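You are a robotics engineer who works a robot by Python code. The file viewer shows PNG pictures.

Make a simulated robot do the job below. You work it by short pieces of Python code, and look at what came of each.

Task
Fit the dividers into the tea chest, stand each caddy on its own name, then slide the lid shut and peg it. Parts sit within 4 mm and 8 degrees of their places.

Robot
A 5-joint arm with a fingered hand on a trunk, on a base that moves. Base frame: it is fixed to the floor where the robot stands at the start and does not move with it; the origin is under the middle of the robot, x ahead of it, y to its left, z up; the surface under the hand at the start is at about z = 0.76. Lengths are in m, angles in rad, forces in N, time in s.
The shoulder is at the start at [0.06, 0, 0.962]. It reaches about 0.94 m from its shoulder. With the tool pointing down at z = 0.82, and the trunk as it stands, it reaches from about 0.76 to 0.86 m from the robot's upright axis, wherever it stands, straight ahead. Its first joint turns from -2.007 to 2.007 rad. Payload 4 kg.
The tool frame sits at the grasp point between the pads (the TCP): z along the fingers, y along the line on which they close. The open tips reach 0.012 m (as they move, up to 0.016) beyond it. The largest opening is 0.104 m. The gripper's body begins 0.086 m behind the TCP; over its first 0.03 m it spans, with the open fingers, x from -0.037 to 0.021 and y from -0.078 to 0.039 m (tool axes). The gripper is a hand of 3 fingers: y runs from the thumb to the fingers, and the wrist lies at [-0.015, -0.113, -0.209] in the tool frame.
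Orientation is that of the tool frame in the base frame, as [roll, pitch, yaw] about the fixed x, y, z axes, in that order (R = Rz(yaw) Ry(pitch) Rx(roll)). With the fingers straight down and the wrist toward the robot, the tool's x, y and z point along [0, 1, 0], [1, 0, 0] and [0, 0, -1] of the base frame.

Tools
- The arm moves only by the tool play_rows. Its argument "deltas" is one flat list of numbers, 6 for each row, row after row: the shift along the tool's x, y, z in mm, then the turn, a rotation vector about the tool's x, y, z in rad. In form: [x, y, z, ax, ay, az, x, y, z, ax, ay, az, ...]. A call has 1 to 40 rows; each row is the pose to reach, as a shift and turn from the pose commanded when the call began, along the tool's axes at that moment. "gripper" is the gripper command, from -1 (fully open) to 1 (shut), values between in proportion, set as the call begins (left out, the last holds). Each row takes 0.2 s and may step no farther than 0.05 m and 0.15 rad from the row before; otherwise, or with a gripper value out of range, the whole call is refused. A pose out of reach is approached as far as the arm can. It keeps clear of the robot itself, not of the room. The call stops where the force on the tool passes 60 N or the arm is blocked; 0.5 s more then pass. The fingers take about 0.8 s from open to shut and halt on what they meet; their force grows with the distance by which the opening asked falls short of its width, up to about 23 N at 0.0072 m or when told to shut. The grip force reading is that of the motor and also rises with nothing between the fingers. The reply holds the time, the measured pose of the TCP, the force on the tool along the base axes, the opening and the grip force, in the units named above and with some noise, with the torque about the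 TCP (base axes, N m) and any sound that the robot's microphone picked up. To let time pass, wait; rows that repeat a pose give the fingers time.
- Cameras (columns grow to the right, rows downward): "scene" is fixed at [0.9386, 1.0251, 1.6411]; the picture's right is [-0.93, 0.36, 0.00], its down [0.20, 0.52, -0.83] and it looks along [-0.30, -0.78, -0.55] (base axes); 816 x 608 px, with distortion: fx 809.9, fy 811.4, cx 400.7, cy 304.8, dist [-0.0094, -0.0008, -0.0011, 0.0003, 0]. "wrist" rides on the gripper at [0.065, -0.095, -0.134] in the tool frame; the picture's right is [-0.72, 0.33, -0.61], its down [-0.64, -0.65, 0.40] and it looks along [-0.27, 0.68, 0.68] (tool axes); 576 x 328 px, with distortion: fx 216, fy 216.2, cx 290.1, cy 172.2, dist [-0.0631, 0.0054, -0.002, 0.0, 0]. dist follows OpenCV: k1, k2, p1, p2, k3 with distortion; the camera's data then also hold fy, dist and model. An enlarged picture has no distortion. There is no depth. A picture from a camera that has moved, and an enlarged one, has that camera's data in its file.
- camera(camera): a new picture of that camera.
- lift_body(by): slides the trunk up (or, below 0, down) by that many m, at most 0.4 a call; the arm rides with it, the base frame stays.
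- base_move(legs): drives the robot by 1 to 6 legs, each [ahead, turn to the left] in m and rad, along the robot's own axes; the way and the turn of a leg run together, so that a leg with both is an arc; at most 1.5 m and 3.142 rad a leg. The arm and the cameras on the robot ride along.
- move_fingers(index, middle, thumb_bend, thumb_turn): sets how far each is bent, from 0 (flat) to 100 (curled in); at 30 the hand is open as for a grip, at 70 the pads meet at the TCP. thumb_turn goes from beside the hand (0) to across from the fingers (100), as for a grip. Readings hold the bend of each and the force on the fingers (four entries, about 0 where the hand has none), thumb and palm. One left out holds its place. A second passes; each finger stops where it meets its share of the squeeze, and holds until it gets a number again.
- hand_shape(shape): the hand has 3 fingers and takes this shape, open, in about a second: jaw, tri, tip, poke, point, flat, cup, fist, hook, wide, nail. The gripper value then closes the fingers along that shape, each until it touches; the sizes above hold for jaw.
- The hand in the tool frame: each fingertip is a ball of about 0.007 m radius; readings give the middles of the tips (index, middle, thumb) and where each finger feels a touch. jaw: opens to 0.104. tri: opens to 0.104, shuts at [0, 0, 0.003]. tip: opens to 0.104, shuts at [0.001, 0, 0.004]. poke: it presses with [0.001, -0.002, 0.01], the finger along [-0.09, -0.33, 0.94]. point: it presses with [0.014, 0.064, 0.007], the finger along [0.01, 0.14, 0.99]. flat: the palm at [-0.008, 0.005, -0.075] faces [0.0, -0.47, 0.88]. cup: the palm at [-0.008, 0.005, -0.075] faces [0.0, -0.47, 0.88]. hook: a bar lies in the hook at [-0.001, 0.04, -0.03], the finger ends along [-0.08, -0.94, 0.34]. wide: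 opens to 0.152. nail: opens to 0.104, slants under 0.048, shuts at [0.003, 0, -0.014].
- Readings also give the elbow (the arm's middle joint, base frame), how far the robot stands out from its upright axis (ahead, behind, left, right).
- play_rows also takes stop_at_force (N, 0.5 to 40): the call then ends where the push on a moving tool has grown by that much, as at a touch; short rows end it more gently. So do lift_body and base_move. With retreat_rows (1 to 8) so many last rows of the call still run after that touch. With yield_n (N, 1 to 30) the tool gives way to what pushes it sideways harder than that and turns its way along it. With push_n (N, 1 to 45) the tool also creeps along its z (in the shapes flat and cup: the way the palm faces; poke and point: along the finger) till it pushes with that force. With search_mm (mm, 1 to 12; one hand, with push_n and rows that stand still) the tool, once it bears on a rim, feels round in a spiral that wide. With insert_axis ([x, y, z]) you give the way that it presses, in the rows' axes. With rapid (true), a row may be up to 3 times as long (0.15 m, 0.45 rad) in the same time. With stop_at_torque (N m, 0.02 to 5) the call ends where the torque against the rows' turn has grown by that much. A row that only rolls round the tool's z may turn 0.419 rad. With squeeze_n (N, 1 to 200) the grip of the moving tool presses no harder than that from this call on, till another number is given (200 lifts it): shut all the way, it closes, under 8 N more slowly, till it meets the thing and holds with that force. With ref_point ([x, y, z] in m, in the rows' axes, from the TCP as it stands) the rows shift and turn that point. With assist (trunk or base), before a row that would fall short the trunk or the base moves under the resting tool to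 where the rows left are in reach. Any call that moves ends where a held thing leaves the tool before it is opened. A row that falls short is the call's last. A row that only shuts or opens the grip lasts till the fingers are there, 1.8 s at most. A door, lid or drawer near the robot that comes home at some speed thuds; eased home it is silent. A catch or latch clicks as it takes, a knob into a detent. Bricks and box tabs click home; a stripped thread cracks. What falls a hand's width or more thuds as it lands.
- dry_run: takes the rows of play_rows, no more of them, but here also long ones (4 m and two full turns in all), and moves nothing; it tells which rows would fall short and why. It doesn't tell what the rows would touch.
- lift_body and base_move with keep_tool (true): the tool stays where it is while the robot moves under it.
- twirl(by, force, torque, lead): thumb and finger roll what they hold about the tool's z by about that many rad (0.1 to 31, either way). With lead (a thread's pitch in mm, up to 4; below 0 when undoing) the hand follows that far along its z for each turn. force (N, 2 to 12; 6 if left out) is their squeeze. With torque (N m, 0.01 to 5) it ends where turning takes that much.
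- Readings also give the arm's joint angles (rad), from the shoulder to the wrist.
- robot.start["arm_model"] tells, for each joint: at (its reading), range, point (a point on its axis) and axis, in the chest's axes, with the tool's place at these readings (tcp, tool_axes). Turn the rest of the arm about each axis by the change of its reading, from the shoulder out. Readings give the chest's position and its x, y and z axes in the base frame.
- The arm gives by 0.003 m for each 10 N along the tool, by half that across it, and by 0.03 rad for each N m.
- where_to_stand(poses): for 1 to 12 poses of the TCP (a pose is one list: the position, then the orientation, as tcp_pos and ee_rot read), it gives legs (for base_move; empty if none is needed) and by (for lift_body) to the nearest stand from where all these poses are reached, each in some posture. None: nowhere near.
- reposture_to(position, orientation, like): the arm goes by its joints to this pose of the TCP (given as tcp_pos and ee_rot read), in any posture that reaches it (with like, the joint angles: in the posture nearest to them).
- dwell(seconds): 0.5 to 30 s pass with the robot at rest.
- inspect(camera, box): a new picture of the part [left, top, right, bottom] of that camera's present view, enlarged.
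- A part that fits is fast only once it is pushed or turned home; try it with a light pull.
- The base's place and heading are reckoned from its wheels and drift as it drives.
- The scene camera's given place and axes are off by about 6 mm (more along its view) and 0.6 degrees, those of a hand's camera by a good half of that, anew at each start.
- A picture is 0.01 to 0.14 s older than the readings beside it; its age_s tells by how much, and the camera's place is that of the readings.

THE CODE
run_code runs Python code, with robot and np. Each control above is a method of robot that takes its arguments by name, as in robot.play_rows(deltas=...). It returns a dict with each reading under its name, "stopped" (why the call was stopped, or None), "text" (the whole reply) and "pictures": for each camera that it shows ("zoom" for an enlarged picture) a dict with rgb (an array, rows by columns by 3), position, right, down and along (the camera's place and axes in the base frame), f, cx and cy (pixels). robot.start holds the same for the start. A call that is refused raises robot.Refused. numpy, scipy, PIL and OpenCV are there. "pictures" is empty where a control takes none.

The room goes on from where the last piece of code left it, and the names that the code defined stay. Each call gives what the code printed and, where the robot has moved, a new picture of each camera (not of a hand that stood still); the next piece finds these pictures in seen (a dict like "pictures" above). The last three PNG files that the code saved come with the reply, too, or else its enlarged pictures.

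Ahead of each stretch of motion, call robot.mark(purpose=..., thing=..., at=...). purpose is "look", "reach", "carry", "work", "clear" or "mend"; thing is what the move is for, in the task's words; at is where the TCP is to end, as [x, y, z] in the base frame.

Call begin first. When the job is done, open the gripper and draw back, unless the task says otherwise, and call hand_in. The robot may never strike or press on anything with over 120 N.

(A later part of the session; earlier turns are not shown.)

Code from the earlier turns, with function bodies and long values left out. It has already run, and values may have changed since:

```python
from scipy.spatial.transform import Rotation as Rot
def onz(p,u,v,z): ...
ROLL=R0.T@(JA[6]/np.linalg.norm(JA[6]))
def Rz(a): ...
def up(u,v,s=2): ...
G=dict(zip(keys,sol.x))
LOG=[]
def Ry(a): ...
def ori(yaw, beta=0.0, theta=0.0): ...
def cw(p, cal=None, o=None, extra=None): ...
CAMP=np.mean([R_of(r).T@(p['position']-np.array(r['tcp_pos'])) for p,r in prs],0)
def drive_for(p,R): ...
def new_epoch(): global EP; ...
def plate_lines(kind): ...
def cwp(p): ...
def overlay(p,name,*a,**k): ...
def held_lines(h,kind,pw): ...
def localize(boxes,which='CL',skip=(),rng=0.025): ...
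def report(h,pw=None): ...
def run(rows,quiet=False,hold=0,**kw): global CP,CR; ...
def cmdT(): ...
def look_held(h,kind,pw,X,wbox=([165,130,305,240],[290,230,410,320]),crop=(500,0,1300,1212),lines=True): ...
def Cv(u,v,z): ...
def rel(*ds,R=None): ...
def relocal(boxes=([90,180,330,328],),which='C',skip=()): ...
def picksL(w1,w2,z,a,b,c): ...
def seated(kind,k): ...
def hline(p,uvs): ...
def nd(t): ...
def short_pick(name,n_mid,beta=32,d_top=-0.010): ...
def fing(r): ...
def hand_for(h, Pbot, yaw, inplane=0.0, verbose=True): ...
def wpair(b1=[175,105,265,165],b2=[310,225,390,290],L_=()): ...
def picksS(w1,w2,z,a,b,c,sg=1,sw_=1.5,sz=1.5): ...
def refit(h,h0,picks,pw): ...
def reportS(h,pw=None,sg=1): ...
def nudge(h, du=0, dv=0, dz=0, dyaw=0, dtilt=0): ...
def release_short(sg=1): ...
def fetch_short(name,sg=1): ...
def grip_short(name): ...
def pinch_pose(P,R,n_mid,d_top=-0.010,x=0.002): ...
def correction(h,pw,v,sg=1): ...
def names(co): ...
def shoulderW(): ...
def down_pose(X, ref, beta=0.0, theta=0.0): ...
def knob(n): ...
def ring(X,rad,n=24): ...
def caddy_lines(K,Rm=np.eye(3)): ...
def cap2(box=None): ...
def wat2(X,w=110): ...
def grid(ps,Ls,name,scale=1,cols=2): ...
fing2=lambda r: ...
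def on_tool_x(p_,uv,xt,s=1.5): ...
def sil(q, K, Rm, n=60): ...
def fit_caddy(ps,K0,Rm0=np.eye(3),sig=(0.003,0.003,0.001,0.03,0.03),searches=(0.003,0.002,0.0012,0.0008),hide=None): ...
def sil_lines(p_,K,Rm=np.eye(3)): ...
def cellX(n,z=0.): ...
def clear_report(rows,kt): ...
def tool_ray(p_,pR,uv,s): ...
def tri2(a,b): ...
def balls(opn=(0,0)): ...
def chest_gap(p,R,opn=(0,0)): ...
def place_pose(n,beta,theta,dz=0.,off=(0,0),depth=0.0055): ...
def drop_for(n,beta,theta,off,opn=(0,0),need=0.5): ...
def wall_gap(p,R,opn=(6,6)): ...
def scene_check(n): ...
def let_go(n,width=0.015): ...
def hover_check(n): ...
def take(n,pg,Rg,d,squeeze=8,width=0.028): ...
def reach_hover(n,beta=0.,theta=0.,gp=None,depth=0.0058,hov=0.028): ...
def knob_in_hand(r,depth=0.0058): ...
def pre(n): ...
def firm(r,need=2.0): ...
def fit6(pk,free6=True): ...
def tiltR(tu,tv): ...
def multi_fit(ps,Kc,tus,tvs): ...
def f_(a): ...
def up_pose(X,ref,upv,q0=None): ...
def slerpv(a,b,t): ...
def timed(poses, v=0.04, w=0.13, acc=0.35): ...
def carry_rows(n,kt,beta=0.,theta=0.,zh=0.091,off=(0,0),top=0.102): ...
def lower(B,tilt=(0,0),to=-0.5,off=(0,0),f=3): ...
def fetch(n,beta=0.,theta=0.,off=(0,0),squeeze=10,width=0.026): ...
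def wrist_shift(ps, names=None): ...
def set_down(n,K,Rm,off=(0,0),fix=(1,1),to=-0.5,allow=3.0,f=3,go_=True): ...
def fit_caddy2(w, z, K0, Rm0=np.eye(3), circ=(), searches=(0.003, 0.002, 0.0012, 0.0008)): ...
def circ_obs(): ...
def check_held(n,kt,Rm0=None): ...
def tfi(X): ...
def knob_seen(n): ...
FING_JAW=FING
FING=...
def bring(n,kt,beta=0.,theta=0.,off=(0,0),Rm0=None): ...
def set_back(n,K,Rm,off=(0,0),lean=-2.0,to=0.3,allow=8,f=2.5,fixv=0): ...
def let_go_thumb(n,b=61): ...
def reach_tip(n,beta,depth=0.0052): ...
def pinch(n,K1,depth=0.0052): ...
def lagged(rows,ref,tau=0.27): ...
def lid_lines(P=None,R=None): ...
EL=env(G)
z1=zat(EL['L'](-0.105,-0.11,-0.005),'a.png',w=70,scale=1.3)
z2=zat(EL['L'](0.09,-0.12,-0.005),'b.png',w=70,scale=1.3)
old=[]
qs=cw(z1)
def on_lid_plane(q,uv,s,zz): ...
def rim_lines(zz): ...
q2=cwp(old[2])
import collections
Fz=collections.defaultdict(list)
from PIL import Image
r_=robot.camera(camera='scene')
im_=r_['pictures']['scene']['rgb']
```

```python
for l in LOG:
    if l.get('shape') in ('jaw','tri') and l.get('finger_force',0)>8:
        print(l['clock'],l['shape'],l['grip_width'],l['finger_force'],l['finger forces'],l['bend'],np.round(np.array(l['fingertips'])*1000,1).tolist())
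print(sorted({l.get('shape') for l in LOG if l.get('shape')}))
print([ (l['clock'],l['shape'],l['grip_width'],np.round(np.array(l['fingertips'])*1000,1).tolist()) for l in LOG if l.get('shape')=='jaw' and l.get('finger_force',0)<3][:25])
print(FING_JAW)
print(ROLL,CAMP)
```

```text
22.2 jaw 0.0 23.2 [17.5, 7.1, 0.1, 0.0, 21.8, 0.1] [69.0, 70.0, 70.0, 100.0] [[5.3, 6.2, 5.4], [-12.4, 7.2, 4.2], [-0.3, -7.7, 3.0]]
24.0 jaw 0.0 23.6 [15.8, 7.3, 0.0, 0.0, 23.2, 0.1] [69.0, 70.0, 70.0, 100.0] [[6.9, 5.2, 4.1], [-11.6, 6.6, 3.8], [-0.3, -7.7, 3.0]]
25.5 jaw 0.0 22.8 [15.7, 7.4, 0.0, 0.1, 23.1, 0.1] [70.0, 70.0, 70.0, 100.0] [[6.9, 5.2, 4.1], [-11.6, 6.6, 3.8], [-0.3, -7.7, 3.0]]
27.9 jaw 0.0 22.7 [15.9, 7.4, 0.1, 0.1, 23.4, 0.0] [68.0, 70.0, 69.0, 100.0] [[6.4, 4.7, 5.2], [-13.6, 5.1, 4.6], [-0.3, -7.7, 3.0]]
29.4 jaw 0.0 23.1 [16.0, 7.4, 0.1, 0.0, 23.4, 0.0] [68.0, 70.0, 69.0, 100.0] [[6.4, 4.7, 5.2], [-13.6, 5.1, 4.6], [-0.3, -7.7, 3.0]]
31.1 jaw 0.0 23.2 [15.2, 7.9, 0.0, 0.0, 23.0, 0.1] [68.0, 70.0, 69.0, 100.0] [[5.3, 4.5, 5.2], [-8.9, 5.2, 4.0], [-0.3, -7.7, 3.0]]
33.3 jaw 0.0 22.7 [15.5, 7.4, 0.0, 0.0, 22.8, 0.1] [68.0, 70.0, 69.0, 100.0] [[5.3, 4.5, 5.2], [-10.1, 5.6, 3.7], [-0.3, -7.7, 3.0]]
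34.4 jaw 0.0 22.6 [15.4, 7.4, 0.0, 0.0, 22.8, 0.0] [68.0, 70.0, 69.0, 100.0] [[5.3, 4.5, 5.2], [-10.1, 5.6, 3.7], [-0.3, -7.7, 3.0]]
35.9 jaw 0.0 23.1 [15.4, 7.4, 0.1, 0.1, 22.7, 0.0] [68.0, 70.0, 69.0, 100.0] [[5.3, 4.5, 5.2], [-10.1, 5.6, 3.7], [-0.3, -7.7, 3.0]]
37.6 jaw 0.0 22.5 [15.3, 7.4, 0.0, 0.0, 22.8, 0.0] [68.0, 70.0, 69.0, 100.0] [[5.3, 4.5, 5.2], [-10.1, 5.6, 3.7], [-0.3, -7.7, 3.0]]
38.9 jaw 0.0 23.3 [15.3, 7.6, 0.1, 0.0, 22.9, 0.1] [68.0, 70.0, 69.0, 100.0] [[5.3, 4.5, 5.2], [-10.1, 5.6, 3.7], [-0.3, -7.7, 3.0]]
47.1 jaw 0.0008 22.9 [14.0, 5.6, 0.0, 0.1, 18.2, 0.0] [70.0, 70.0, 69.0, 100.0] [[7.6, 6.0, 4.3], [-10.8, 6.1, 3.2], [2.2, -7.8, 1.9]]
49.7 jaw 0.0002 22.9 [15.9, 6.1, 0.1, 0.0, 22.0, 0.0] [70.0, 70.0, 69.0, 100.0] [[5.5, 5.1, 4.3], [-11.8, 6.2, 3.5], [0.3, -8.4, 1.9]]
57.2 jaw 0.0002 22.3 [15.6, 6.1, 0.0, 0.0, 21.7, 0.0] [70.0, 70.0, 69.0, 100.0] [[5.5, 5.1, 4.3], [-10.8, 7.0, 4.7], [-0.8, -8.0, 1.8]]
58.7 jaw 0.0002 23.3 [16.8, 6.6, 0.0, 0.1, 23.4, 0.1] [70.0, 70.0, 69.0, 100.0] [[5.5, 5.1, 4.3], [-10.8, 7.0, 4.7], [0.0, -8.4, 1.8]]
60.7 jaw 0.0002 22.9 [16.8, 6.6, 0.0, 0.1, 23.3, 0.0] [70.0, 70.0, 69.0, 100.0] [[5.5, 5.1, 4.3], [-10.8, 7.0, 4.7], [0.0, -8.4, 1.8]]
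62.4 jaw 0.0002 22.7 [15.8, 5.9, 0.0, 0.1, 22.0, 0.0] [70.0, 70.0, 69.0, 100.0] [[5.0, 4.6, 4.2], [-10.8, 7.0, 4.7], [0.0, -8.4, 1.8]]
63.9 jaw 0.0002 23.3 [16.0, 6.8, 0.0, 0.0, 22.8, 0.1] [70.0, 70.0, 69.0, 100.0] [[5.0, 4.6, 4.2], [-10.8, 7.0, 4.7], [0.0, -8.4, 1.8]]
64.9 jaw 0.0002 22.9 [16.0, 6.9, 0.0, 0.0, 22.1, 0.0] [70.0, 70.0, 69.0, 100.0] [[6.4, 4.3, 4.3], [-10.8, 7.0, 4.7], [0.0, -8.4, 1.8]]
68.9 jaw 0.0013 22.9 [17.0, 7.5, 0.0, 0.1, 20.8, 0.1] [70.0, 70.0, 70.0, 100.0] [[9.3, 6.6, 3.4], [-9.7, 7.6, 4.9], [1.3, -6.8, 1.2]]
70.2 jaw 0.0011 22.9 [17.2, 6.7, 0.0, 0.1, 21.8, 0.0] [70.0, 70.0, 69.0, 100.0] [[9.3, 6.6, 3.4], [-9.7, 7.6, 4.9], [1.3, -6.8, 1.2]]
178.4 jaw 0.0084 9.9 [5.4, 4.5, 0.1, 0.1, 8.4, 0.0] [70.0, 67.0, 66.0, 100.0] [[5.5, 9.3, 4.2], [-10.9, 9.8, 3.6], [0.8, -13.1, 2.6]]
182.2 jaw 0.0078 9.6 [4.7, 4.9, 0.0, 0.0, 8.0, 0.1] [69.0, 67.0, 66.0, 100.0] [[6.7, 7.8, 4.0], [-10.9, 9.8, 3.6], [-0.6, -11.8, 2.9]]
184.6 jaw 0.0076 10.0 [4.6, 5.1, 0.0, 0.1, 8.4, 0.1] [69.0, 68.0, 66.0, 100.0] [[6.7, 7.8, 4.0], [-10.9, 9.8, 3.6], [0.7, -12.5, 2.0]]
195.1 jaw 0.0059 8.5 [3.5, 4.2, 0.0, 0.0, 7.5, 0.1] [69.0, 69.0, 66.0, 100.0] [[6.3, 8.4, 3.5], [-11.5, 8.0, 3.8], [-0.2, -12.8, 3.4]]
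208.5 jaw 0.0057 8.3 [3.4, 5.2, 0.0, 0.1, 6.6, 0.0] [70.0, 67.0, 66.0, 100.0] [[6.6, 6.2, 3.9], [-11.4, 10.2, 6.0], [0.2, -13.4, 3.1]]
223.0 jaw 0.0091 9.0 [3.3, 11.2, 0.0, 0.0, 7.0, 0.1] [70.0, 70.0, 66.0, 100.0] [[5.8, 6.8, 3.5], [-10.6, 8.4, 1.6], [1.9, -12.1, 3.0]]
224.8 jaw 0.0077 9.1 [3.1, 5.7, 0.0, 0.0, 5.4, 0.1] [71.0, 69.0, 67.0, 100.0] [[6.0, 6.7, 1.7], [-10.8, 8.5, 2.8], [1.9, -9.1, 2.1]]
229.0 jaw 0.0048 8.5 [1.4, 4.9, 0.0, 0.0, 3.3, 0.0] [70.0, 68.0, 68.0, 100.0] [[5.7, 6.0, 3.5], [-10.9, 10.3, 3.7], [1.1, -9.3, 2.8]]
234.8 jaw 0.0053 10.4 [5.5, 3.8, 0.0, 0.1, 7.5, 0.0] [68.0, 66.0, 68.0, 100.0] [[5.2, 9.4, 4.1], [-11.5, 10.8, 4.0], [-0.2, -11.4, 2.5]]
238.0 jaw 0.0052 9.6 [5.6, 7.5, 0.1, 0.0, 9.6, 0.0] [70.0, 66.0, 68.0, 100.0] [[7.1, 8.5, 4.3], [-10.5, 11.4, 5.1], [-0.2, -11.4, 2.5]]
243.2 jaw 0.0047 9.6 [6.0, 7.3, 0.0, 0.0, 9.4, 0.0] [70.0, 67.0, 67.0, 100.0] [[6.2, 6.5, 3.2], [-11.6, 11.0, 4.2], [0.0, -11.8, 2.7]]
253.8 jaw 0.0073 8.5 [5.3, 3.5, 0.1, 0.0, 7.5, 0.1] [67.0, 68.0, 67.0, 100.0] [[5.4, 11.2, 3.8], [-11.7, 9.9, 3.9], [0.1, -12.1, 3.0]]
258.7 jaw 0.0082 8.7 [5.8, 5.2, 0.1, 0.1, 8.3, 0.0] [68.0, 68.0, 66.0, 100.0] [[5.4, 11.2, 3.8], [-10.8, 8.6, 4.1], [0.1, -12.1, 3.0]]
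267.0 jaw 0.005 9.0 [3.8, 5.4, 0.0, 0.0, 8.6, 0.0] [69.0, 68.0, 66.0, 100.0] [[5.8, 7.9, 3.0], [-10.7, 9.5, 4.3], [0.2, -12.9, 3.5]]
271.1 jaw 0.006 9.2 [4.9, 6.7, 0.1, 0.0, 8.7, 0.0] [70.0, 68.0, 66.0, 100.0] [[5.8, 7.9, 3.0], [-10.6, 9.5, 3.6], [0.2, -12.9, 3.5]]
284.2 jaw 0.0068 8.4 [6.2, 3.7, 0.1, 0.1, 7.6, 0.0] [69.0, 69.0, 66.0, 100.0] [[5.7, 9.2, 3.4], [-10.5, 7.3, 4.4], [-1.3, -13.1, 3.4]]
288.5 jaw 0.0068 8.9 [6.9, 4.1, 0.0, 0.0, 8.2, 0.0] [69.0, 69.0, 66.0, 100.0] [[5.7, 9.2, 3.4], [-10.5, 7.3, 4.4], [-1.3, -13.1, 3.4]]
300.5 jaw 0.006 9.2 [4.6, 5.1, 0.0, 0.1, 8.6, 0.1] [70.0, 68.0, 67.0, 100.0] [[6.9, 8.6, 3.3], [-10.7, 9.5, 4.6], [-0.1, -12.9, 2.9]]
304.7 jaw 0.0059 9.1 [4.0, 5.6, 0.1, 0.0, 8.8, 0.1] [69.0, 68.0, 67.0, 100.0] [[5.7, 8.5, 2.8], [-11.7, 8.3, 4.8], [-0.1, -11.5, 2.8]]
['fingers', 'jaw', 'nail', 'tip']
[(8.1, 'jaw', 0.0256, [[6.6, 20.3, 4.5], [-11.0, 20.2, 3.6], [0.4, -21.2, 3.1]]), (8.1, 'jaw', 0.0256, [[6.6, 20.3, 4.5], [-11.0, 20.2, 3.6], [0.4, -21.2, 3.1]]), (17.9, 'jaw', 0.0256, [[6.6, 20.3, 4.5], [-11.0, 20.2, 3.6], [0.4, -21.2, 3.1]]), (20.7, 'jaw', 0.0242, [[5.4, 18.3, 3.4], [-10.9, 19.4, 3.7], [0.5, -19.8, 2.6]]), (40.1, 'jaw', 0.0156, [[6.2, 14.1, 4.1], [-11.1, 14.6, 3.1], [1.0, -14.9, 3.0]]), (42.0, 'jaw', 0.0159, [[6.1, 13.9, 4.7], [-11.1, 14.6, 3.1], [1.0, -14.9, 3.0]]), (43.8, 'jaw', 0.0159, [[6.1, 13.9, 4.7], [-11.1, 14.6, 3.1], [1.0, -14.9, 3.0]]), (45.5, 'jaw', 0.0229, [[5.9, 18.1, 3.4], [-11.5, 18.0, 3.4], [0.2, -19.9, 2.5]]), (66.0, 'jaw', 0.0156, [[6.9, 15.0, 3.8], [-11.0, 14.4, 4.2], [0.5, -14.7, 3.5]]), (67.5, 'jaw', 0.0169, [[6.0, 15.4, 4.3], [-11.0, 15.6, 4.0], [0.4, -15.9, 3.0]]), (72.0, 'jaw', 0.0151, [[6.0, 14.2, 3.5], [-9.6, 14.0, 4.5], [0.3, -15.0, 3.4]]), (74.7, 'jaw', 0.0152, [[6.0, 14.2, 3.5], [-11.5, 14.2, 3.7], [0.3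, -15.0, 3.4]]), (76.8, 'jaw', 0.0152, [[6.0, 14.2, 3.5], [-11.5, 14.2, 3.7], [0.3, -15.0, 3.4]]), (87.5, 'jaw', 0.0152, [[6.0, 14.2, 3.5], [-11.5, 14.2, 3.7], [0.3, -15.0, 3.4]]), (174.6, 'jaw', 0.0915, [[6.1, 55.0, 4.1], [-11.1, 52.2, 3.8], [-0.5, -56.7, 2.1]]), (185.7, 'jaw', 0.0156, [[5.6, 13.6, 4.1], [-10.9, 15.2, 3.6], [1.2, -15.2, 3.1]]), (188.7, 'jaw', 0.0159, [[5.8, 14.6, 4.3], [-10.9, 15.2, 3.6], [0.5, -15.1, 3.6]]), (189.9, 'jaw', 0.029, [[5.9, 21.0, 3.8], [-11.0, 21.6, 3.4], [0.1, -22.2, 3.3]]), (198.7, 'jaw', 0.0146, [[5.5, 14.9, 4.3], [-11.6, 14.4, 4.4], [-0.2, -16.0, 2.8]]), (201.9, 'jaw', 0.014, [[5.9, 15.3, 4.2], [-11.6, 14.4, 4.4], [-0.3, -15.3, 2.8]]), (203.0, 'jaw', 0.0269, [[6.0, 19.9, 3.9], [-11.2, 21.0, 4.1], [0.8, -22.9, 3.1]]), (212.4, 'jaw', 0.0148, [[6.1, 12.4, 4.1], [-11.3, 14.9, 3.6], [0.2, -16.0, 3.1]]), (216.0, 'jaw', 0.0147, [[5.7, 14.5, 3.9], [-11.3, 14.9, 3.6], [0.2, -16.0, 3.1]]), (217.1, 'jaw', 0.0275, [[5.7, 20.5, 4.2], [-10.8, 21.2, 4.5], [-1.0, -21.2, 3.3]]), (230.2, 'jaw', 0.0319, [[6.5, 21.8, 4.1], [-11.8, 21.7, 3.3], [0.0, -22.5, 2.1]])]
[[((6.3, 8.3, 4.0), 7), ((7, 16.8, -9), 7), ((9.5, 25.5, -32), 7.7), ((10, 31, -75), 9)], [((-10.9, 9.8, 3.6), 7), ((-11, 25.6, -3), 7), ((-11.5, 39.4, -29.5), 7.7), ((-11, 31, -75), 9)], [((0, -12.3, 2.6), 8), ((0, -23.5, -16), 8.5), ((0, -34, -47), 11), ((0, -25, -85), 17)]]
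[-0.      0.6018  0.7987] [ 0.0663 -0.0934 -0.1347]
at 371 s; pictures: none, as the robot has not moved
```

```python
import mujoco as mj, time as _t
def lid_model(mass=0.16,mu=0.9,kx=4000,kz=10000,mur=0.5,tors=0.004,condim=4):
    def fg(name,pts,ky):
        g=f'<geom type="sphere" size="{pts[0][1]/1000}" pos="{" ".join(str(v/1000) for v in pts[0][0])}" class="f"/>'
        for a,b in zip(pts[:2],pts[1:3]):
            aa=np.array(a[0])+(np.array(b[0])-np.array(a[0]))*0.25
            g+=f'<geom type="capsule" size="{min(a[1],b[1])/1000-0.0005}" fromto="{" ".join(str(v/1000) for v in list(aa)+list(b[0]))}" class="f"/>'
        return f'''<body name="{name}"><inertial pos="0 0 0" mass="0.05" diaginertia="1e-5 1e-5 1e-5"/>
        <joint name="{name}x" type="slide" axis="1 0 0" stiffness="{kx}" damping="40" armature="0.1"/><joint name="{name}y" type="slide" axis="0 1 0" damping="60" armature="0.1"/><joint name="{name}z" type="slide" axis="0 0 1" stiffness="{kz}" damping="60" armature="0.1"/>{g}</body>'''
    I_=[((6,7,4),7),((7,15.5,-9),7),((9.5,24,-32),7.7)];M_=[((-11,7,3.7),7),((-11,22.8,-3),7),((-11.5,36.6,-29.5),7.7)];T_=[((0,-8,3),8),((0,-19.2,-15.6),8.5),((0,-30,-47),11)]
    xml=f'''<mujoco><option timestep="0.001" cone="elliptic" impratio="20" integrator="implicitfast" noslip_iterations="2"/>
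    <default><geom solref="0.005 1" solimp="0.95 0.99 0.001"/><default class="f"><geom contype="2" conaffinity="0" priority="1" condim="{condim}" friction="{mu} {tors} 0.0001" solref="0.008 1"/></default></default>
    <worldbody><geom type="box" size="0.135 0.14 0.005" pos="-0.014 0 -0.0188" friction="{mur}"/>
    <geom type="box" size="0.11 0.003 0.004" pos="-0.014 -0.063 -0.0098" friction="{mur}"/><geom type="box" size="0.11 0.003 0.004" pos="-0.014 0.060 -0.0098" friction="{mur}"/>
    <body name="lid"><freejoint/><geom type="box" size="0.1012 0.1142 0.0029" pos="-0.0144 0 -0.0029" mass="{mass}" conaffinity="3" friction="{mur}"/>
    <geom type="cylinder" size="0.008 0.007" pos="-0.0978 -0.05 0.007" mass="0.002" conaffinity="3"/><geom type="cylinder" size="0.012 0.0045" pos="-0.0978 -0.05 0.0185" mass="0.003" conaffinity="3"/></body>
    <body name="mc" mocap="true"/>
    <body name="hand" gravcomp="1"><freejoint/><inertial pos="0 0 -0.05" mass="2" diaginertia="0.01 0.01 0.01"/>{fg('i',I_,0)}{fg('m',M_,0)}{fg('t',T_,0)}</body></worldbody>
    <equality><weld body1="mc" body2="hand" solref="0.01 1" solimp="0.99 0.999 0.001"/></equality>
    <actuator><position joint="iy" kp="3200"/><position joint="my" kp="3200"/><position joint="ty" kp="6400"/></actuator></mujoco>'''
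    return mj.MjModel.from_xml_string(xml)
KN_=np.array([-0.0978,-0.05,0])
class LSim:
    def __init__(s,p,R,w,**k):
        s.m=lid_model(**k);s.d=mj.MjData(s.m);s.p,s.R,s.w=p,R,w;s.lim=23
        qq=Rot.from_matrix(R).as_quat()[[3,0,1,2]];s.d.mocap_pos[0]=p;s.d.mocap_quat[0]=qq;s.d.qpos[7:10]=p;s.d.qpos[10:14]=qq
        s.d.qpos[[15,18,21]]=[w/2,w/2,-w/2];s.go(p,R,0.2)
    def go(s,p,R,T,w=None,lim=None):
        if lim: s.lim=lim
        n=int(T/0.005);rv=Rot.from_matrix(s.R.T@R).as_rotvec();wt=getattr(s,'wt',s.w) if w is None else w;s.wt=wt
        for i in range(n):
            t=(i+1)/n;t=t*t*(3-2*t);s.d.mocap_pos[0]=s.p+(p-s.p)*t;s.d.mocap_quat[0]=Rot.from_matrix(s.R@Rot.from_rotvec(rv*t).as_matrix()).as_quat()[[3,0,1,2]]
            act=(s.d.qpos[15]+s.d.qpos[18])/2-s.d.qpos[21]
            s.w+=np.clip(max(wt,act-s.lim/3200)-s.w,-0.0004,0.0004);s.d.ctrl[:]=[s.w/2,s.w/2,-s.w/2];mj.mj_step(s.m,s.d,5)
        s.p,s.R=p,R
    def state(s):
        Rl=s.d.xmat[1].reshape(3,3);pl=s.d.xpos[1];e=np.degrees(Rot.from_matrix(Rl).as_euler('ZYX'))
        tips=[(s.d.geom_xpos[g]-pl)@Rl-KN_ for g in (6,9,12)]
        a=Rl.T@(s.R@ROLL)
        return 'yaw %.1f pitch %.1f roll %.1f | axis u %.1f v %.1f | tips(r,z) '%(*e,*np.degrees(np.arcsin(a[:2])))+' '.join('(%.1f,%.1f)'%(np.hypot(*t[:2])*1e3,t[2]*1e3) for t in tips)+' w %.1f F %s'%(((s.d.qpos[15]+s.d.qpos[18])/2-s.d.qpos[21])*1e3,np.round(s.d.actuator_force,1))
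def hook_pose(psi,h,w,eps=0.,rr=0.0165,dx=0.):
    R=Rot.from_rotvec(np.radians(eps)*np.array([1.,0,0])).as_matrix()@ori(np.radians(psi),np.radians(37.0),0)
    ref=np.array([-0.0025+dx,0.007+w/2,0.0038]);X=KN_+rr*np.array([np.cos(np.radians(psi)),np.sin(np.radians(psi)),0])+[0,0,h]
    return X-R@ref,R
def trial(psi=15,h=0.0105,w=0.030,tau=18,verbose=False,eps=2,rr=0.0165,dx=0.,lim=23,**k):
    p,R=hook_pose(psi,h,w,eps,rr,dx);s=LSim(p,R,w,**k)
    if verbose: print('start',s.state())
    piv=np.array([0.0868,0,-0.0058]);X=p+R@np.array([-0.0025,0.007+w/2,0.0038])
    for a in np.linspace(0,tau,5)[1:]:
        Xn=piv+Ry(np.radians(a))@(X-piv);s.go(p+Xn-X,R,0.3)
    s.go(s.p,R,0.3)
    if verbose: print('hinged',s.state())
    s.go(s.p,R,0.8,w=-0.01,lim=lim)
    if verbose: print('closed',s.state())
    s.go(s.p+[0,0,0.08],R,1.0);s.go(s.p,R,1.5)
    print('lifted',s.state());return s
t0=_t.time();print(ori(0,np.radians(37),0)@ROLL);s_=trial(verbose=True);print(_t.time()-t0)
```

```text
[-0. -0. -1.]
start yaw 0.0 pitch -0.0 roll 0.0 | axis u -0.0 v 2.0 | tips(r,z) (18.5,10.5) (18.6,10.4) (19.3,37.9) w 30.0 F [-0.3  0.3 -0.3]
hinged yaw 0.0 pitch -0.0 roll 0.0 | axis u -0.0 v 2.0 | tips(r,z) (29.8,61.9) (31.8,61.5) (6.5,89.2) w 30.0 F [-0.3 -0.3 -0.3]
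closed yaw 0.0 pitch -0.0 roll 0.0 | axis u -0.0 v 2.0 | tips(r,z) (14.1,73.7) (18.2,73.4) (9.9,77.3) w -10.0 F [-0.3 -0.3 -0.3]
lifted yaw 0.0 pitch -0.0 roll 0.0 | axis u -0.0 v 2.0 | tips(r,z) (14.1,153.7) (18.2,153.4) (9.9,157.3) w -10.0 F [-0.3 -0.3 -0.3]
0.17808055877685547
at 371 s; pictures: none, as the robot has not moved
```

```python
def trial(psi=15,h=0.0105,w=0.034,tau=18,verbose=False,eps=2,rr=0.018,dx=0.,lim=23,l0=3,**k):
    p,R=hook_pose(psi,h,w,eps,rr,dx);s=LSim(p,R,w,**k)
    if verbose: print('start',s.state())
    s.go(s.p,R,0.8,w=-0.01,lim=l0)
    if verbose: print('light',s.state())
    piv=np.array([0.0868,0,-0.0058]);X=KN_+[0,0,0.0185]
    for a in np.linspace(0,tau,5)[1:]:
        Xn=piv+Ry(np.radians(a))@(X-piv);s.go(p+Xn-X,R,0.3)
        if verbose: print('  ',s.state())
    s.go(s.p,R,0.3)
    s.go(s.p,R,0.8,w=-0.01,lim=lim)
    if verbose: print('closed',s.state())
    s.go(s.p+[0,0,0.08],R,1.0);s.go(s.p,R,1.5)
    print('lifted',s.state());return s
for w in (0.020,0.024,0.028):
  for l0 in (2,4):
    print('w',w,'l0',l0);s_=trial(verbose=True,w=w,l0=l0)
```

```text
w 0.02 l0 2
start yaw 0.0 pitch -0.0 roll 0.0 | axis u -0.0 v 2.0 | tips(r,z) (19.8,10.5) (20.0,10.4) (9.8,32.0) w 20.0 F [-0.3  0.3 -0.3]
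light yaw 0.0 pitch -0.0 roll -0.0 | axis u -0.0 v 2.0 | tips(r,z) (18.5,11.6) (18.5,11.4) (8.4,30.9) w 16.3 F [-1.5 -0.6  1.9]
   yaw 0.2 pitch -0.0 roll 0.0 | axis u 0.0 v 2.0 | tips(r,z) (18.7,27.7) (18.7,27.3) (3.6,43.1) w 9.9 F [-1.2 -1.2  0.6]
   yaw 0.2 pitch -0.0 roll 0.0 | axis u 0.0 v 2.0 | tips(r,z) (17.4,45.0) (18.4,44.7) (5.1,54.1) w -0.9 F [-1.2 -1.2  0.6]
   yaw 0.2 pitch -0.0 roll 0.0 | axis u 0.0 v 2.0 | tips(r,z) (17.7,61.6) (19.8,61.3) (13.0,65.3) w -10.0 F [-0.3 -0.3 -0.3]
   yaw 0.2 pitch -0.0 roll 0.0 | axis u 0.0 v 2.0 | tips(r,z) (22.6,75.1) (25.3,74.8) (18.6,78.7) w -10.0 F [-0.3 -0.3 -0.3]
closed yaw 0.2 pitch -0.0 roll 0.0 | axis u 0.0 v 2.0 | tips(r,z) (22.6,75.3) (25.4,75.0) (18.7,78.9) w -10.0 F [-0.3 -0.3 -0.3]
lifted yaw 0.2 pitch -0.0 roll 0.0 | axis u 0.0 v 2.0 | tips(r,z) (22.6,155.3) (25.4,155.0) (18.7,158.9) w -10.0 F [-0.3 -0.3 -0.3]
w 0.02 l0 4
start yaw 0.0 pitch -0.0 roll 0.0 | axis u -0.0 v 2.0 | tips(r,z) (19.8,10.5) (20.0,10.4) (9.8,32.0) w 20.0 F [-0.3  0.3 -0.3]
light yaw 0.0 pitch -0.0 roll -0.0 | axis u -0.0 v 2.0 | tips(r,z) (18.5,11.6) (18.5,11.5) (8.2,30.9) w 16.1 F [-2.7 -1.7  3.6]
   yaw 1.1 pitch 0.1 roll -6.6 | axis u 0.2 v 8.6 | tips(r,z) (19.0,14.8) (18.8,12.4) (6.3,31.0) w 13.8 F [-2.2 -2.6  2.6]
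   yaw 0.7 pitch -0.0 roll 0.0 | axis u 0.0 v 2.0 | tips(r,z) (16.6,47.1) (15.8,46.7) (9.1,51.9) w -7.9 F [-2.3 -2.3  1.5]
   yaw 0.7 pitch -0.0 roll 0.0 | axis u 0.0 v 2.0 | tips(r,z) (19.0,61.7) (19.6,61.3) (13.9,65.3) w -10.0 F [-0.3 -0.3 -0.3]
   yaw 0.7 pitch -0.0 roll 0.0 | axis u 0.0 v 2.0 | tips(r,z) (23.7,75.1) (25.2,74.8) (19.3,78.7) w -10.0 F [-0.3 -0.3 -0.3]
closed yaw 0.7 pitch -0.0 roll 0.0 | axis u 0.0 v 2.0 | tips(r,z) (23.8,75.3) (25.3,75.0) (19.4,78.9) w -10.0 F [-0.3 -0.3 -0.3]
lifted yaw 0.7 pitch -0.0 roll 0.0 | axis u 0.0 v 2.0 | tips(r,z) (23.8,155.3) (25.3,155.0) (19.4,158.9) w -10.0 F [-0.3 -0.3 -0.3]
w 0.024 l0 2
start yaw 0.0 pitch -0.0 roll 0.0 | axis u -0.0 v 2.0 | tips(r,z) (19.8,10.5) (20.0,10.4) (13.0,34.3) w 24.0 F [-0.3  0.3 -0.3]
light yaw -0.2 pitch 0.0 roll -0.0 | axis u -0.0 v 2.0 | tips(r,z) (19.0,13.9) (19.0,13.6) (5.2,30.9) w 12.6 F [-1.5 -1.3  1.2]
   yaw -0.2 pitch -0.0 roll 0.0 | axis u -0.0 v 2.0 | tips(r,z) (18.2,30.8) (18.6,30.5) (2.7,42.4) w 3.4 F [-1.2 -1.2  0.6]
   yaw -0.2 pitch -0.0 roll 0.0 | axis u -0.0 v 2.0 | tips(r,z) (16.9,48.2) (18.4,47.8) (9.8,53.3) w -7.4 F [-1.2 -1.2  0.6]
   yaw -0.2 pitch -0.0 roll 0.0 | axis u -0.0 v 2.0 | tips(r,z) (19.6,62.8) (21.9,62.5) (15.3,66.4) w -10.0 F [-0.3 -0.3 -0.3]
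   yaw -0.2 pitch -0.0 roll 0.0 | axis u -0.0 v 2.0 | tips(r,z) (24.7,76.3) (27.5,75.9) (20.9,79.9) w -10.0 F [-0.3 -0.3 -0.3]
closed yaw -0.2 pitch -0.0 roll 0.0 | axis u -0.0 v 2.0 | tips(r,z) (24.8,76.5) (27.6,76.2) (21.0,80.1) w -10.0 F [-0.3 -0.3 -0.3]
lifted yaw -0.2 pitch -0.0 roll 0.0 | axis u -0.0 v 2.0 | tips(r,z) (24.8,156.5) (27.6,156.2) (21.0,160.1) w -10.0 F [-0.3 -0.3 -0.3]
w 0.024 l0 4
start yaw 0.0 pitch -0.0 roll 0.0 | axis u -0.0 v 2.0 | tips(r,z) (19.8,10.5) (20.0,10.4) (13.0,34.3) w 24.0 F [-0.3  0.3 -0.3]
light yaw -0.2 pitch 0.0 roll -0.0 | axis u -0.0 v 2.0 | tips(r,z) (18.9,14.0) (18.9,13.7) (5.0,30.9) w 12.3 F [-2.4 -2.3  3.2]
   yaw -0.3 pitch -0.0 roll 0.0 | axis u -0.0 v 2.0 | tips(r,z) (16.3,33.7) (16.8,33.4) (8.2,39.3) w -6.7 F [-2.3 -2.3  1.5]
   yaw -0.3 pitch -0.0 roll 0.0 | axis u -0.0 v 2.0 | tips(r,z) (17.6,49.0) (19.0,48.7) (12.7,52.6) w -10.0 F [-0.3 -0.3 -0.3]
   yaw -0.3 pitch -0.0 roll 0.0 | axis u -0.0 v 2.0 | tips(r,z) (21.4,62.8) (23.5,62.5) (17.1,66.4) w -10.0 F [-0.3 -0.3 -0.3]
   yaw -0.3 pitch -0.0 roll 0.0 | axis u -0.0 v 2.0 | tips(r,z) (26.5,76.3) (29.1,75.9) (22.7,79.9) w -10.0 F [-0.3 -0.3 -0.3]
closed yaw -0.3 pitch -0.0 roll 0.0 | axis u -0.0 v 2.0 | tips(r,z) (26.6,76.5) (29.2,76.2) (22.8,80.1) w -10.0 F [-0.3 -0.3 -0.3]
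lifted yaw -0.3 pitch -0.0 roll 0.0 | axis u -0.0 v 2.0 | tips(r,z) (26.6,156.5) (29.2,156.2) (22.8,160.1) w -10.0 F [-0.3 -0.3 -0.3]
w 0.028 l0 2
start yaw 0.0 pitch -0.0 roll 0.0 | axis u -0.0 v 2.0 | tips(r,z) (19.8,10.5) (20.0,10.4) (16.2,36.7) w 28.0 F [-0.3  0.3 -0.3]
light yaw -0.5 pitch -0.0 roll -0.0 | axis u -0.0 v 2.0 | tips(r,z) (19.0,16.2) (19.0,16.0) (2.6,31.0) w 8.7 F [-1.5 -1.3  1.2]
   yaw -0.5 pitch -0.0 roll 0.0 | axis u -0.0 v 2.0 | tips(r,z) (18.0,33.2) (18.6,32.9) (5.5,42.3) w -0.7 F [-1.2 -1.2  0.6]
   yaw -0.5 pitch -0.0 roll 0.0 | axis u -0.0 v 2.0 | tips(r,z) (17.3,50.2) (18.8,49.8) (12.3,53.8) w -9.9 F [-0.3 -0.3 -0.3]
   yaw -0.5 pitch -0.0 roll 0.0 | axis u -0.0 v 2.0 | tips(r,z) (21.1,64.0) (23.3,63.7) (16.8,67.6) w -10.0 F [-0.3 -0.3 -0.3]
   yaw -0.5 pitch -0.0 roll 0.0 | axis u -0.0 v 2.0 | tips(r,z) (26.2,77.5) (28.9,77.1) (22.4,81.1) w -10.0 F [-0.3 -0.3 -0.3]
closed yaw -0.5 pitch -0.0 roll 0.0 | axis u -0.0 v 2.0 | tips(r,z) (26.3,77.7) (29.0,77.4) (22.5,81.3) w -10.0 F [-0.3 -0.3 -0.3]
lifted yaw -0.5 pitch -0.0 roll 0.0 | axis u -0.0 v 2.0 | tips(r,z) (26.3,157.7) (29.0,157.4) (22.5,161.3) w -10.0 F [-0.3 -0.3 -0.3]
w 0.028 l0 4
start yaw 0.0 pitch -0.0 roll 0.0 | axis u -0.0 v 2.0 | tips(r,z) (19.8,10.5) (20.0,10.4) (16.2,36.7) w 28.0 F [-0.3  0.3 -0.3]
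light yaw -0.5 pitch 0.0 roll 0.0 | axis u -0.0 v 2.0 | tips(r,z) (18.9,16.3) (18.9,16.1) (2.5,30.9) w 8.3 F [-2.5 -2.2  3.2]
   yaw -0.6 pitch 0.0 roll -0.0 | axis u -0.0 v 2.0 | tips(r,z) (16.1,35.9) (16.6,35.6) (10.5,39.6) w -9.8 F [-0.7 -0.7 -0.3]
   yaw -0.6 pitch 0.0 roll -0.0 | axis u -0.0 v 2.0 | tips(r,z) (18.7,50.2) (20.0,49.8) (13.8,53.8) w -10.0 F [-0.3 -0.3 -0.3]
   yaw -0.6 pitch 0.0 roll -0.0 | axis u -0.0 v 2.0 | tips(r,z) (22.6,64.0) (24.6,63.7) (18.3,67.6) w -10.0 F [-0.3 -0.3 -0.3]
   yaw -0.6 pitch 0.0 roll -0.0 | axis u -0.0 v 2.0 | tips(r,z) (27.7,77.5) (30.2,77.1) (23.9,81.1) w -10.0 F [-0.3 -0.3 -0.3]
closed yaw -0.6 pitch 0.0 roll -0.0 | axis u -0.0 v 2.0 | tips(r,z) (27.8,77.7) (30.3,77.4) (24.0,81.3) w -10.0 F [-0.3 -0.3 -0.3]
lifted yaw -0.6 pitch 0.0 roll -0.0 | axis u -0.0 v 2.0 | tips(r,z) (27.8,157.7) (30.3,157.4) (24.0,161.3) w -10.0 F [-0.3 -0.3 -0.3]
at 371 s; pictures: none, as the robot has not moved
```

```python
print(FING)
print([ (l['clock'],l['grip_width'],l['finger_force'],l['finger forces'][::4],l['bend'],np.round(np.array(l['fingertips'])*1000,1).tolist()) for l in LOG if l.get('shape')=='tip'][:14])
print([ (l['clock'],l['grip_width'],l['finger_force'],l['finger forces'][::4],l['bend'],np.round(np.array(l['fingertips'])*1000,1).tolist()) for l in LOG if l.get('shape')=='nail'][:10])
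def lid_model(mass=0.16,mu=0.9,kx=4000,kz=10000,mur=0.5,tors=0.002,condim=4,two=False,rt=8):
    def fg(name,pts,on=True):
        c='' if on else 'contype="0"'
        g=f'<geom type="sphere" size="{pts[0][1]/1000}" pos="{" ".join(str(v/1000) for v in pts[0][0])}" class="f" {c}/>'
        for a,b in zip(pts[:2],pts[1:3]):
            aa=np.array(a[0])+(np.array(b[0])-np.array(a[0]))*0.25
            g+=f'<geom type="capsule" size="{min(a[1],b[1])/1000-0.0005}" fromto="{" ".join(str(v/1000) for v in list(aa)+list(b[0]))}" class="f" {c}/>'
        return f'''<body name="{name}" gravcomp="1"><inertial pos="0 0 0" mass="0.05" diaginertia="1e-5 1e-5 1e-5"/>
        <joint name="{name}x" type="slide" axis="1 0 0" stiffness="{kx}" damping="40" armature="0.1"/><joint name="{name}y" type="slide" axis="0 1 0" damping="60" armature="0.1"/><joint name="{name}z" type="slide" axis="0 0 1" stiffness="{kz}" damping="60" armature="0.1"/>{g}</body>'''
    ix=6 if two else 0.5
    I_=[((ix,7,4),7),((ix+1,15.5,-9),7),((9.5,24,-32),7.7)];M_=[((-11,7,3.7),7),((-11,22.8,-3),7),((-11.5,36.6,-29.5),7.7)];T_=[((0,-8,3),rt),((0,-19.2,-15.6),8.5),((0,-30,-47),11)]
    kp=3200 if two else 6400
    xml=f'''<mujoco><option timestep="0.001" cone="elliptic" impratio="20" integrator="implicitfast" noslip_iterations="2"/>
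    <default><geom solref="0.005 1" solimp="0.95 0.99 0.001"/><default class="f"><geom contype="2" conaffinity="0" priority="1" condim="{condim}" friction="{mu} {tors} 0.0001" solref="0.008 1"/></default></default>
    <worldbody><geom type="box" size="0.135 0.14 0.005" pos="-0.014 0 -0.0188" friction="{mur}"/>
    <geom type="box" size="0.11 0.003 0.004" pos="-0.014 -0.063 -0.0098" friction="{mur}"/><geom type="box" size="0.11 0.003 0.004" pos="-0.014 0.060 -0.0098" friction="{mur}"/>
    <body name="lid"><freejoint/><geom type="box" size="0.1012 0.1142 0.0029" pos="-0.0144 0 -0.0029" mass="{mass}" conaffinity="3" friction="{mur}"/>
    <geom type="cylinder" size="0.008 0.007" pos="-0.0978 -0.05 0.007" mass="0.002" conaffinity="3"/><geom type="cylinder" size="0.012 0.0045" pos="-0.0978 -0.05 0.0185" mass="0.003" conaffinity="3"/></body>
    <body name="mc" mocap="true"/>
    <body name="hand" gravcomp="1"><freejoint/><inertial pos="0 0 -0.05" mass="2" diaginertia="0.01 0.01 0.01"/>{fg('i',I_)}{fg('m',M_,two)}{fg('t',T_)}</body></worldbody>
    <equality><weld body1="mc" body2="hand" solref="0.01 1" solimp="0.99 0.999 0.001"/></equality>
    <actuator><position joint="iy" kp="{kp}"/><position joint="my" kp="3200"/><position joint="ty" kp="6400"/></actuator></mujoco>'''
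    return mj.MjModel.from_xml_string(xml)
def _go(s,p,R,T,w=None,lim=None):
    if lim: s.lim=lim
    n=int(T/0.005);rv=Rot.from_matrix(s.R.T@R).as_rotvec();wt=getattr(s,'wt',s.w) if w is None else w;s.wt=wt
    for i in range(n):
        t=(i+1)/n;t=t*t*(3-2*t);s.d.mocap_pos[0]=s.p+(p-s.p)*t;s.d.mocap_quat[0]=Rot.from_matrix(s.R@Rot.from_rotvec(rv*t).as_matrix()).as_quat()[[3,0,1,2]]
        act=((s.d.qpos[15]+s.d.qpos[18])/2 if s.m.geom_contype[9] else s.d.qpos[15])-s.d.qpos[21]
        s.w+=np.clip(max(wt,act-s.lim/3200)-s.w,-0.0002,0.0002);s.d.ctrl[:]=[s.w/2,s.w/2,-s.w/2];mj.mj_step(s.m,s.d,5)
    s.p,s.R=p,R
LSim.go=_go
def trialP(psi=31,h=0.0075,wf=0.024,eps=2,rr=0.015,dx=0.,lim=23,beta=37,verbose=False,w=0.032,**k):
    R=Rot.from_rotvec(np.radians(eps)*np.array([1.,0,0])).as_matrix()@ori(np.radians(psi),np.radians(beta),0)
    ref=np.array([0.0005+dx,0.007+wf/2,0.004]);X=KN_+rr*np.array([np.cos(np.radians(psi)),np.sin(np.radians(psi)),0])+[0,0,h]
    p=X-R@ref;s=LSim(p+[0,0,0.6*(w-wf)/2],R,w,**k)
    s.go(p,R,0.25,w=wf);s.go(p,R,0.8,w=-0.01,lim=lim)
    if verbose: print('closed',s.state())
    s.go(s.p+[0,0,0.1],R,1.5);s.go(s.p,R,2.5)
    print('lifted',s.state());return s
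for kw in [{},dict(lim=12),dict(h=0.009),dict(rr=0.013),dict(rr=0.017),dict(dx=0.002),dict(psi=25),dict(psi=37),dict(mu=0.7),dict(mass=0.1),dict(mass=0.24),dict(kz=4000),dict(condim=3),dict(rt=7)]:
    print(kw);trialP(verbose=True,**kw)
```

```text
[[((0.9, 12.5, 3.9), 7), ((2, np.float64(22.8), np.float64(-9.1)), 7), ((5, np.float64(30.7), np.float64(-33.4)), 7.7), ((9, 31, -75), 9)], [((-8.5, -3, -55), 7), ((-9, 2, -34), 7), ((-11, 30, -30), 7.7), ((-11, 31, -75), 9)], [((0, -12.3, 2.6), 8), ((0, -23.5, -16), 8.5), ((0, -34, -47), 11), ((0, -25, -85), 17)]]
[(309.7, 0.0958, 0.1, [0.0, 0.1], [31.0, 90.0, 33.0, 97.0], [[0.9, 56.6, 3.3], [-9.8, -4.1, -42.7], [0.0, -58.7, 2.0]]), (313.7, 0.0264, 0.0, [0.1, 0.0], [61.0, 93.0, 59.0, 100.0], [[0.4, 17.7, 5.0], [-9.4, -3.6, -47.7], [0.1, -20.2, 2.9]]), (315.4, 0.0107, 4.7, [4.7, 4.6], [65.0, 98.0, 67.0, 100.0], [[0.9, 12.3, 3.9], [-8.5, -3.1, -55.1], [0.5, -13.0, 1.8]]), (316.4, 0.0107, 5.2, [4.7, 4.5], [65.0, 99.0, 67.0, 100.0], [[0.9, 12.3, 3.9], [-9.5, -2.4, -56.5], [0.5, -13.0, 1.8]]), (319.7, 0.0107, 4.6, [4.7, 4.6], [65.0, 99.0, 67.0, 100.0], [[0.9, 12.3, 3.9], [-9.5, -2.4, -56.5], [0.5, -13.0, 1.8]]), (323.8, 0.0108, 5.1, [5.2, 4.9], [65.0, 99.0, 67.0, 100.0], [[0.9, 12.3, 3.9], [-9.5, -2.4, -56.5], [0.5, -13.0, 1.8]]), (330.0, 0.0246, 0.1, [0.1, 0.0], [59.0, 93.0, 60.0, 100.0], [[0.9, 19.6, 4.4], [-9.4, -3.8, -48.1], [0.3, -21.4, 2.7]]), (331.9, 0.0074, 5.0, [5.6, 5.2], [65.0, 99.0, 66.0, 100.0], [[1.1, 11.2, 4.3], [-6.7, -3.5, -56.2], [0.0, -14.9, 2.5]]), (335.8, 0.0073, 4.4, [5.2, 5.2], [65.0, 99.0, 66.0, 100.0], [[1.1, 11.2, 4.3], [-7.9, -2.9, -57.3], [0.0, -14.9, 2.5]]), (340.0, 0.0073, 5.1, [5.8, 5.2], [65.0, 99.0, 66.0, 100.0], [[1.1, 11.2, 4.3], [-7.9, -2.9, -57.3], [0.0, -14.9, 2.5]]), (345.9, 0.0259, 0.1, [0.1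, 0.1], [59.0, 93.0, 60.0, 100.0], [[-0.1, 20.4, 4.2], [-9.2, -3.8, -47.0], [0.7, -20.8, 3.0]]), (347.4, 0.0079, 5.1, [5.8, 5.2], [65.0, 96.0, 65.0, 100.0], [[1.1, 10.7, 5.1], [-8.5, -3.1, -52.7], [-0.3, -15.2, 3.0]]), (351.7, 0.008, 5.0, [4.9, 5.0], [66.0, 99.0, 65.0, 100.0], [[1.1, 9.6, 4.9], [-8.5, -2.7, -57.8], [-0.3, -15.2, 3.0]]), (356.3, 0.008, 5.0, [5.4, 5.4], [65.0, 99.0, 65.0, 100.0], [[0.5, 10.9, 5.3], [-8.5, -2.7, -57.8], [0.9, -14.3, 3.5]])]
[(88.4, 0.0975, 0.0, [0.0, 0.1], [31.0, 92.0, 30.0, 97.0], [[0.0, 58.7, 2.8], [-9.8, -4.0, -44.8], [0.0, -57.6, 1.7]]), (90.4, 0.0151, 0.0, [0.1, 0.0], [73.0, 93.0, 50.0, 100.0], [[3.0, 14.2, -13.8], [-8.6, -2.6, -47.4], [4.0, -14.3, -14.8]]), (90.9, 0.0207, 0.0, [0.1, 0.1], [72.0, 93.0, 50.0, 100.0], [[2.1, 17.8, -13.8], [-8.4, -4.2, -47.2], [3.3, -18.4, -14.9]]), (94.4, 0.0113, 0.0, [0.1, 0.1], [74.0, 93.0, 50.0, 100.0], [[3.1, 12.6, -13.5], [-8.4, -4.2, -47.2], [1.8, -12.5, -14.8]]), (130.2, 0.0093, 0.1, [0.0, 0.0], [74.0, 93.0, 50.0, 100.0], [[3.1, 10.4, -13.9], [-9.1, -3.7, -47.9], [3.0, -11.8, -15.4]])]
{}
closed yaw 0.0 pitch 0.1 roll -0.0 | axis u 0.1 v 2.0 | tips(r,z) (14.6,8.0) (16.6,10.0) (14.4,30.1) w 19.6 F [-23.3  -0.   22.7]
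lifted yaw 0.1 pitch 2.1 roll -1.2 | axis u 2.1 v 3.2 | tips(r,z) (14.5,7.8) (16.7,10.3) (14.7,30.0) w 19.8 F [-23.5   0.   22.5]
{'lim': 12}
closed yaw 0.0 pitch 0.1 roll -0.0 | axis u 0.1 v 2.0 | tips(r,z) (14.7,7.9) (17.7,9.0) (14.5,30.2) w 20.8 F [-12.2  -0.   11.8]
lifted yaw 0.0 pitch 1.8 roll -1.1 | axis u 1.8 v 3.1 | tips(r,z) (14.7,7.9) (17.8,9.4) (14.7,30.1) w 20.9 F [-12.5   0.   11.5]
{'h': 0.009}
closed yaw 0.9 pitch -1.5 roll 2.0 | axis u -1.4 v 0.0 | tips(r,z) (16.3,9.2) (18.0,11.7) (8.0,30.5) w 15.5 F [-22.8  -0.   23.2]
lifted yaw 0.8 pitch -12.0 roll 6.9 | axis u -11.9 v -4.8 | tips(r,z) (14.7,8.2) (16.7,11.1) (2.4,30.5) w 11.2 F [-23.5  -0.   22.5]
{'rr': 0.013}
closed yaw 0.0 pitch 0.1 roll -0.0 | axis u 0.1 v 2.0 | tips(r,z) (14.6,8.0) (16.5,10.0) (14.5,30.1) w 19.7 F [-23.3  -0.   22.7]
lifted yaw 0.1 pitch 2.2 roll -1.2 | axis u 2.2 v 3.2 | tips(r,z) (14.5,7.8) (16.6,10.3) (14.8,29.9) w 19.8 F [-23.5   0.   22.5]
{'rr': 0.017}
closed yaw 0.0 pitch -0.0 roll 0.0 | axis u -0.0 v 2.0 | tips(r,z) (15.5,8.5) (17.3,10.5) (12.6,30.5) w 18.8 F [-22.8  -0.   23.2]
lifted yaw 0.5 pitch -5.1 roll 4.3 | axis u -5.1 v -2.3 | tips(r,z) (14.5,8.0) (17.0,11.0) (6.9,30.5) w 14.1 F [-23.5   0.   22.5]
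{'dx': 0.002}
closed yaw 0.0 pitch 0.1 roll -0.0 | axis u 0.1 v 2.0 | tips(r,z) (14.6,8.0) (17.9,10.0) (14.8,30.0) w 19.5 F [-23.3  -0.   22.7]
lifted yaw 0.3 pitch 2.3 roll -1.1 | axis u 2.3 v 3.1 | tips(r,z) (14.5,7.8) (18.0,10.4) (15.0,29.8) w 19.6 F [-23.5   0.   22.5]
{'psi': 25}
closed yaw -0.0 pitch 0.1 roll -0.0 | axis u 0.1 v 2.0 | tips(r,z) (14.6,8.0) (16.6,10.0) (14.3,30.1) w 19.6 F [-23.3  -0.   22.7]
lifted yaw 0.1 pitch 2.2 roll -1.0 | axis u 2.2 v 3.0 | tips(r,z) (14.5,7.8) (16.8,10.3) (14.6,30.0) w 19.7 F [-23.5   0.   22.5]
{'psi': 37}
closed yaw 0.0 pitch 0.1 roll -0.0 | axis u 0.1 v 2.0 | tips(r,z) (14.6,8.0) (16.5,10.0) (14.6,30.0) w 19.7 F [-23.3  -0.   22.7]
lifted yaw 0.1 pitch 2.1 roll -1.5 | axis u 2.1 v 3.5 | tips(r,z) (14.5,7.7) (16.5,10.4) (14.9,29.9) w 19.9 F [-23.5   0.   22.5]
{'mu': 0.7}
closed yaw 0.2 pitch -0.4 roll 0.6 | axis u -0.4 v 1.4 | tips(r,z) (14.6,8.1) (16.8,10.3) (12.5,30.5) w 18.3 F [-22.8  -0.   23.2]
lifted yaw 0.3 pitch -4.5 roll 4.4 | axis u -4.5 v -2.4 | tips(r,z) (14.5,7.9) (17.0,11.1) (7.1,30.5) w 14.3 F [-23.5   0.   22.5]
{'mass': 0.1}
closed yaw 0.0 pitch 0.1 roll -0.0 | axis u 0.1 v 2.0 | tips(r,z) (14.5,7.9) (16.5,9.9) (14.6,30.0) w 19.6 F [-23.3   0.   22.7]
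lifted yaw 0.1 pitch 1.5 roll -0.8 | axis u 1.5 v 2.8 | tips(r,z) (14.5,7.7) (16.5,10.1) (14.7,29.9) w 19.8 F [-23.3   0.   22.7]
{'mass': 0.24}
closed yaw 0.0 pitch 0.1 roll -0.0 | axis u 0.1 v 2.0 | tips(r,z) (14.6,8.0) (16.6,10.0) (14.5,30.1) w 19.7 F [-23.3  -0.   22.7]
lifted yaw 0.2 pitch 3.0 roll -1.3 | axis u 3.0 v 3.3 | tips(r,z) (14.6,8.0) (16.8,10.7) (14.9,29.9) w 19.8 F [-23.7   0.   22.3]
{'kz': 4000}
closed yaw 0.0 pitch 0.1 roll -0.0 | axis u 0.1 v 2.0 | tips(r,z) (14.6,8.0) (16.6,10.1) (14.4,30.1) w 19.6 F [-23.3  -0.   22.7]
lifted yaw 0.2 pitch 5.3 roll -2.9 | axis u 5.3 v 4.9 | tips(r,z) (14.5,7.9) (16.9,11.2) (15.2,29.8) w 19.8 F [-23.5   0.   22.5]
{'condim': 3}
closed yaw 0.0 pitch 0.1 roll -0.0 | axis u 0.1 v 2.0 | tips(r,z) (14.6,8.0) (16.6,10.1) (14.4,30.1) w 19.6 F [-23.3  -0.   22.7]
lifted yaw -1.2 pitch 4.4 roll 2.5 | axis u 4.4 v -0.5 | tips(r,z) (14.5,7.8) (17.1,11.2) (14.7,30.0) w 19.7 F [-23.5   0.   22.5]
{'rt': 7}
closed yaw 0.3 pitch -0.8 roll 1.2 | axis u -0.8 v 0.8 | tips(r,z) (14.6,8.0) (16.8,10.6) (10.6,29.5) w 16.2 F [-23.3  -0.   22.7]
lifted yaw 0.3 pitch -0.6 roll 1.1 | axis u -0.6 v 0.9 | tips(r,z) (14.5,7.9) (16.7,10.7) (10.4,29.5) w 16.1 F [-23.5   0.   22.5]
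at 371 s; pictures: none, as the robot has not moved
```

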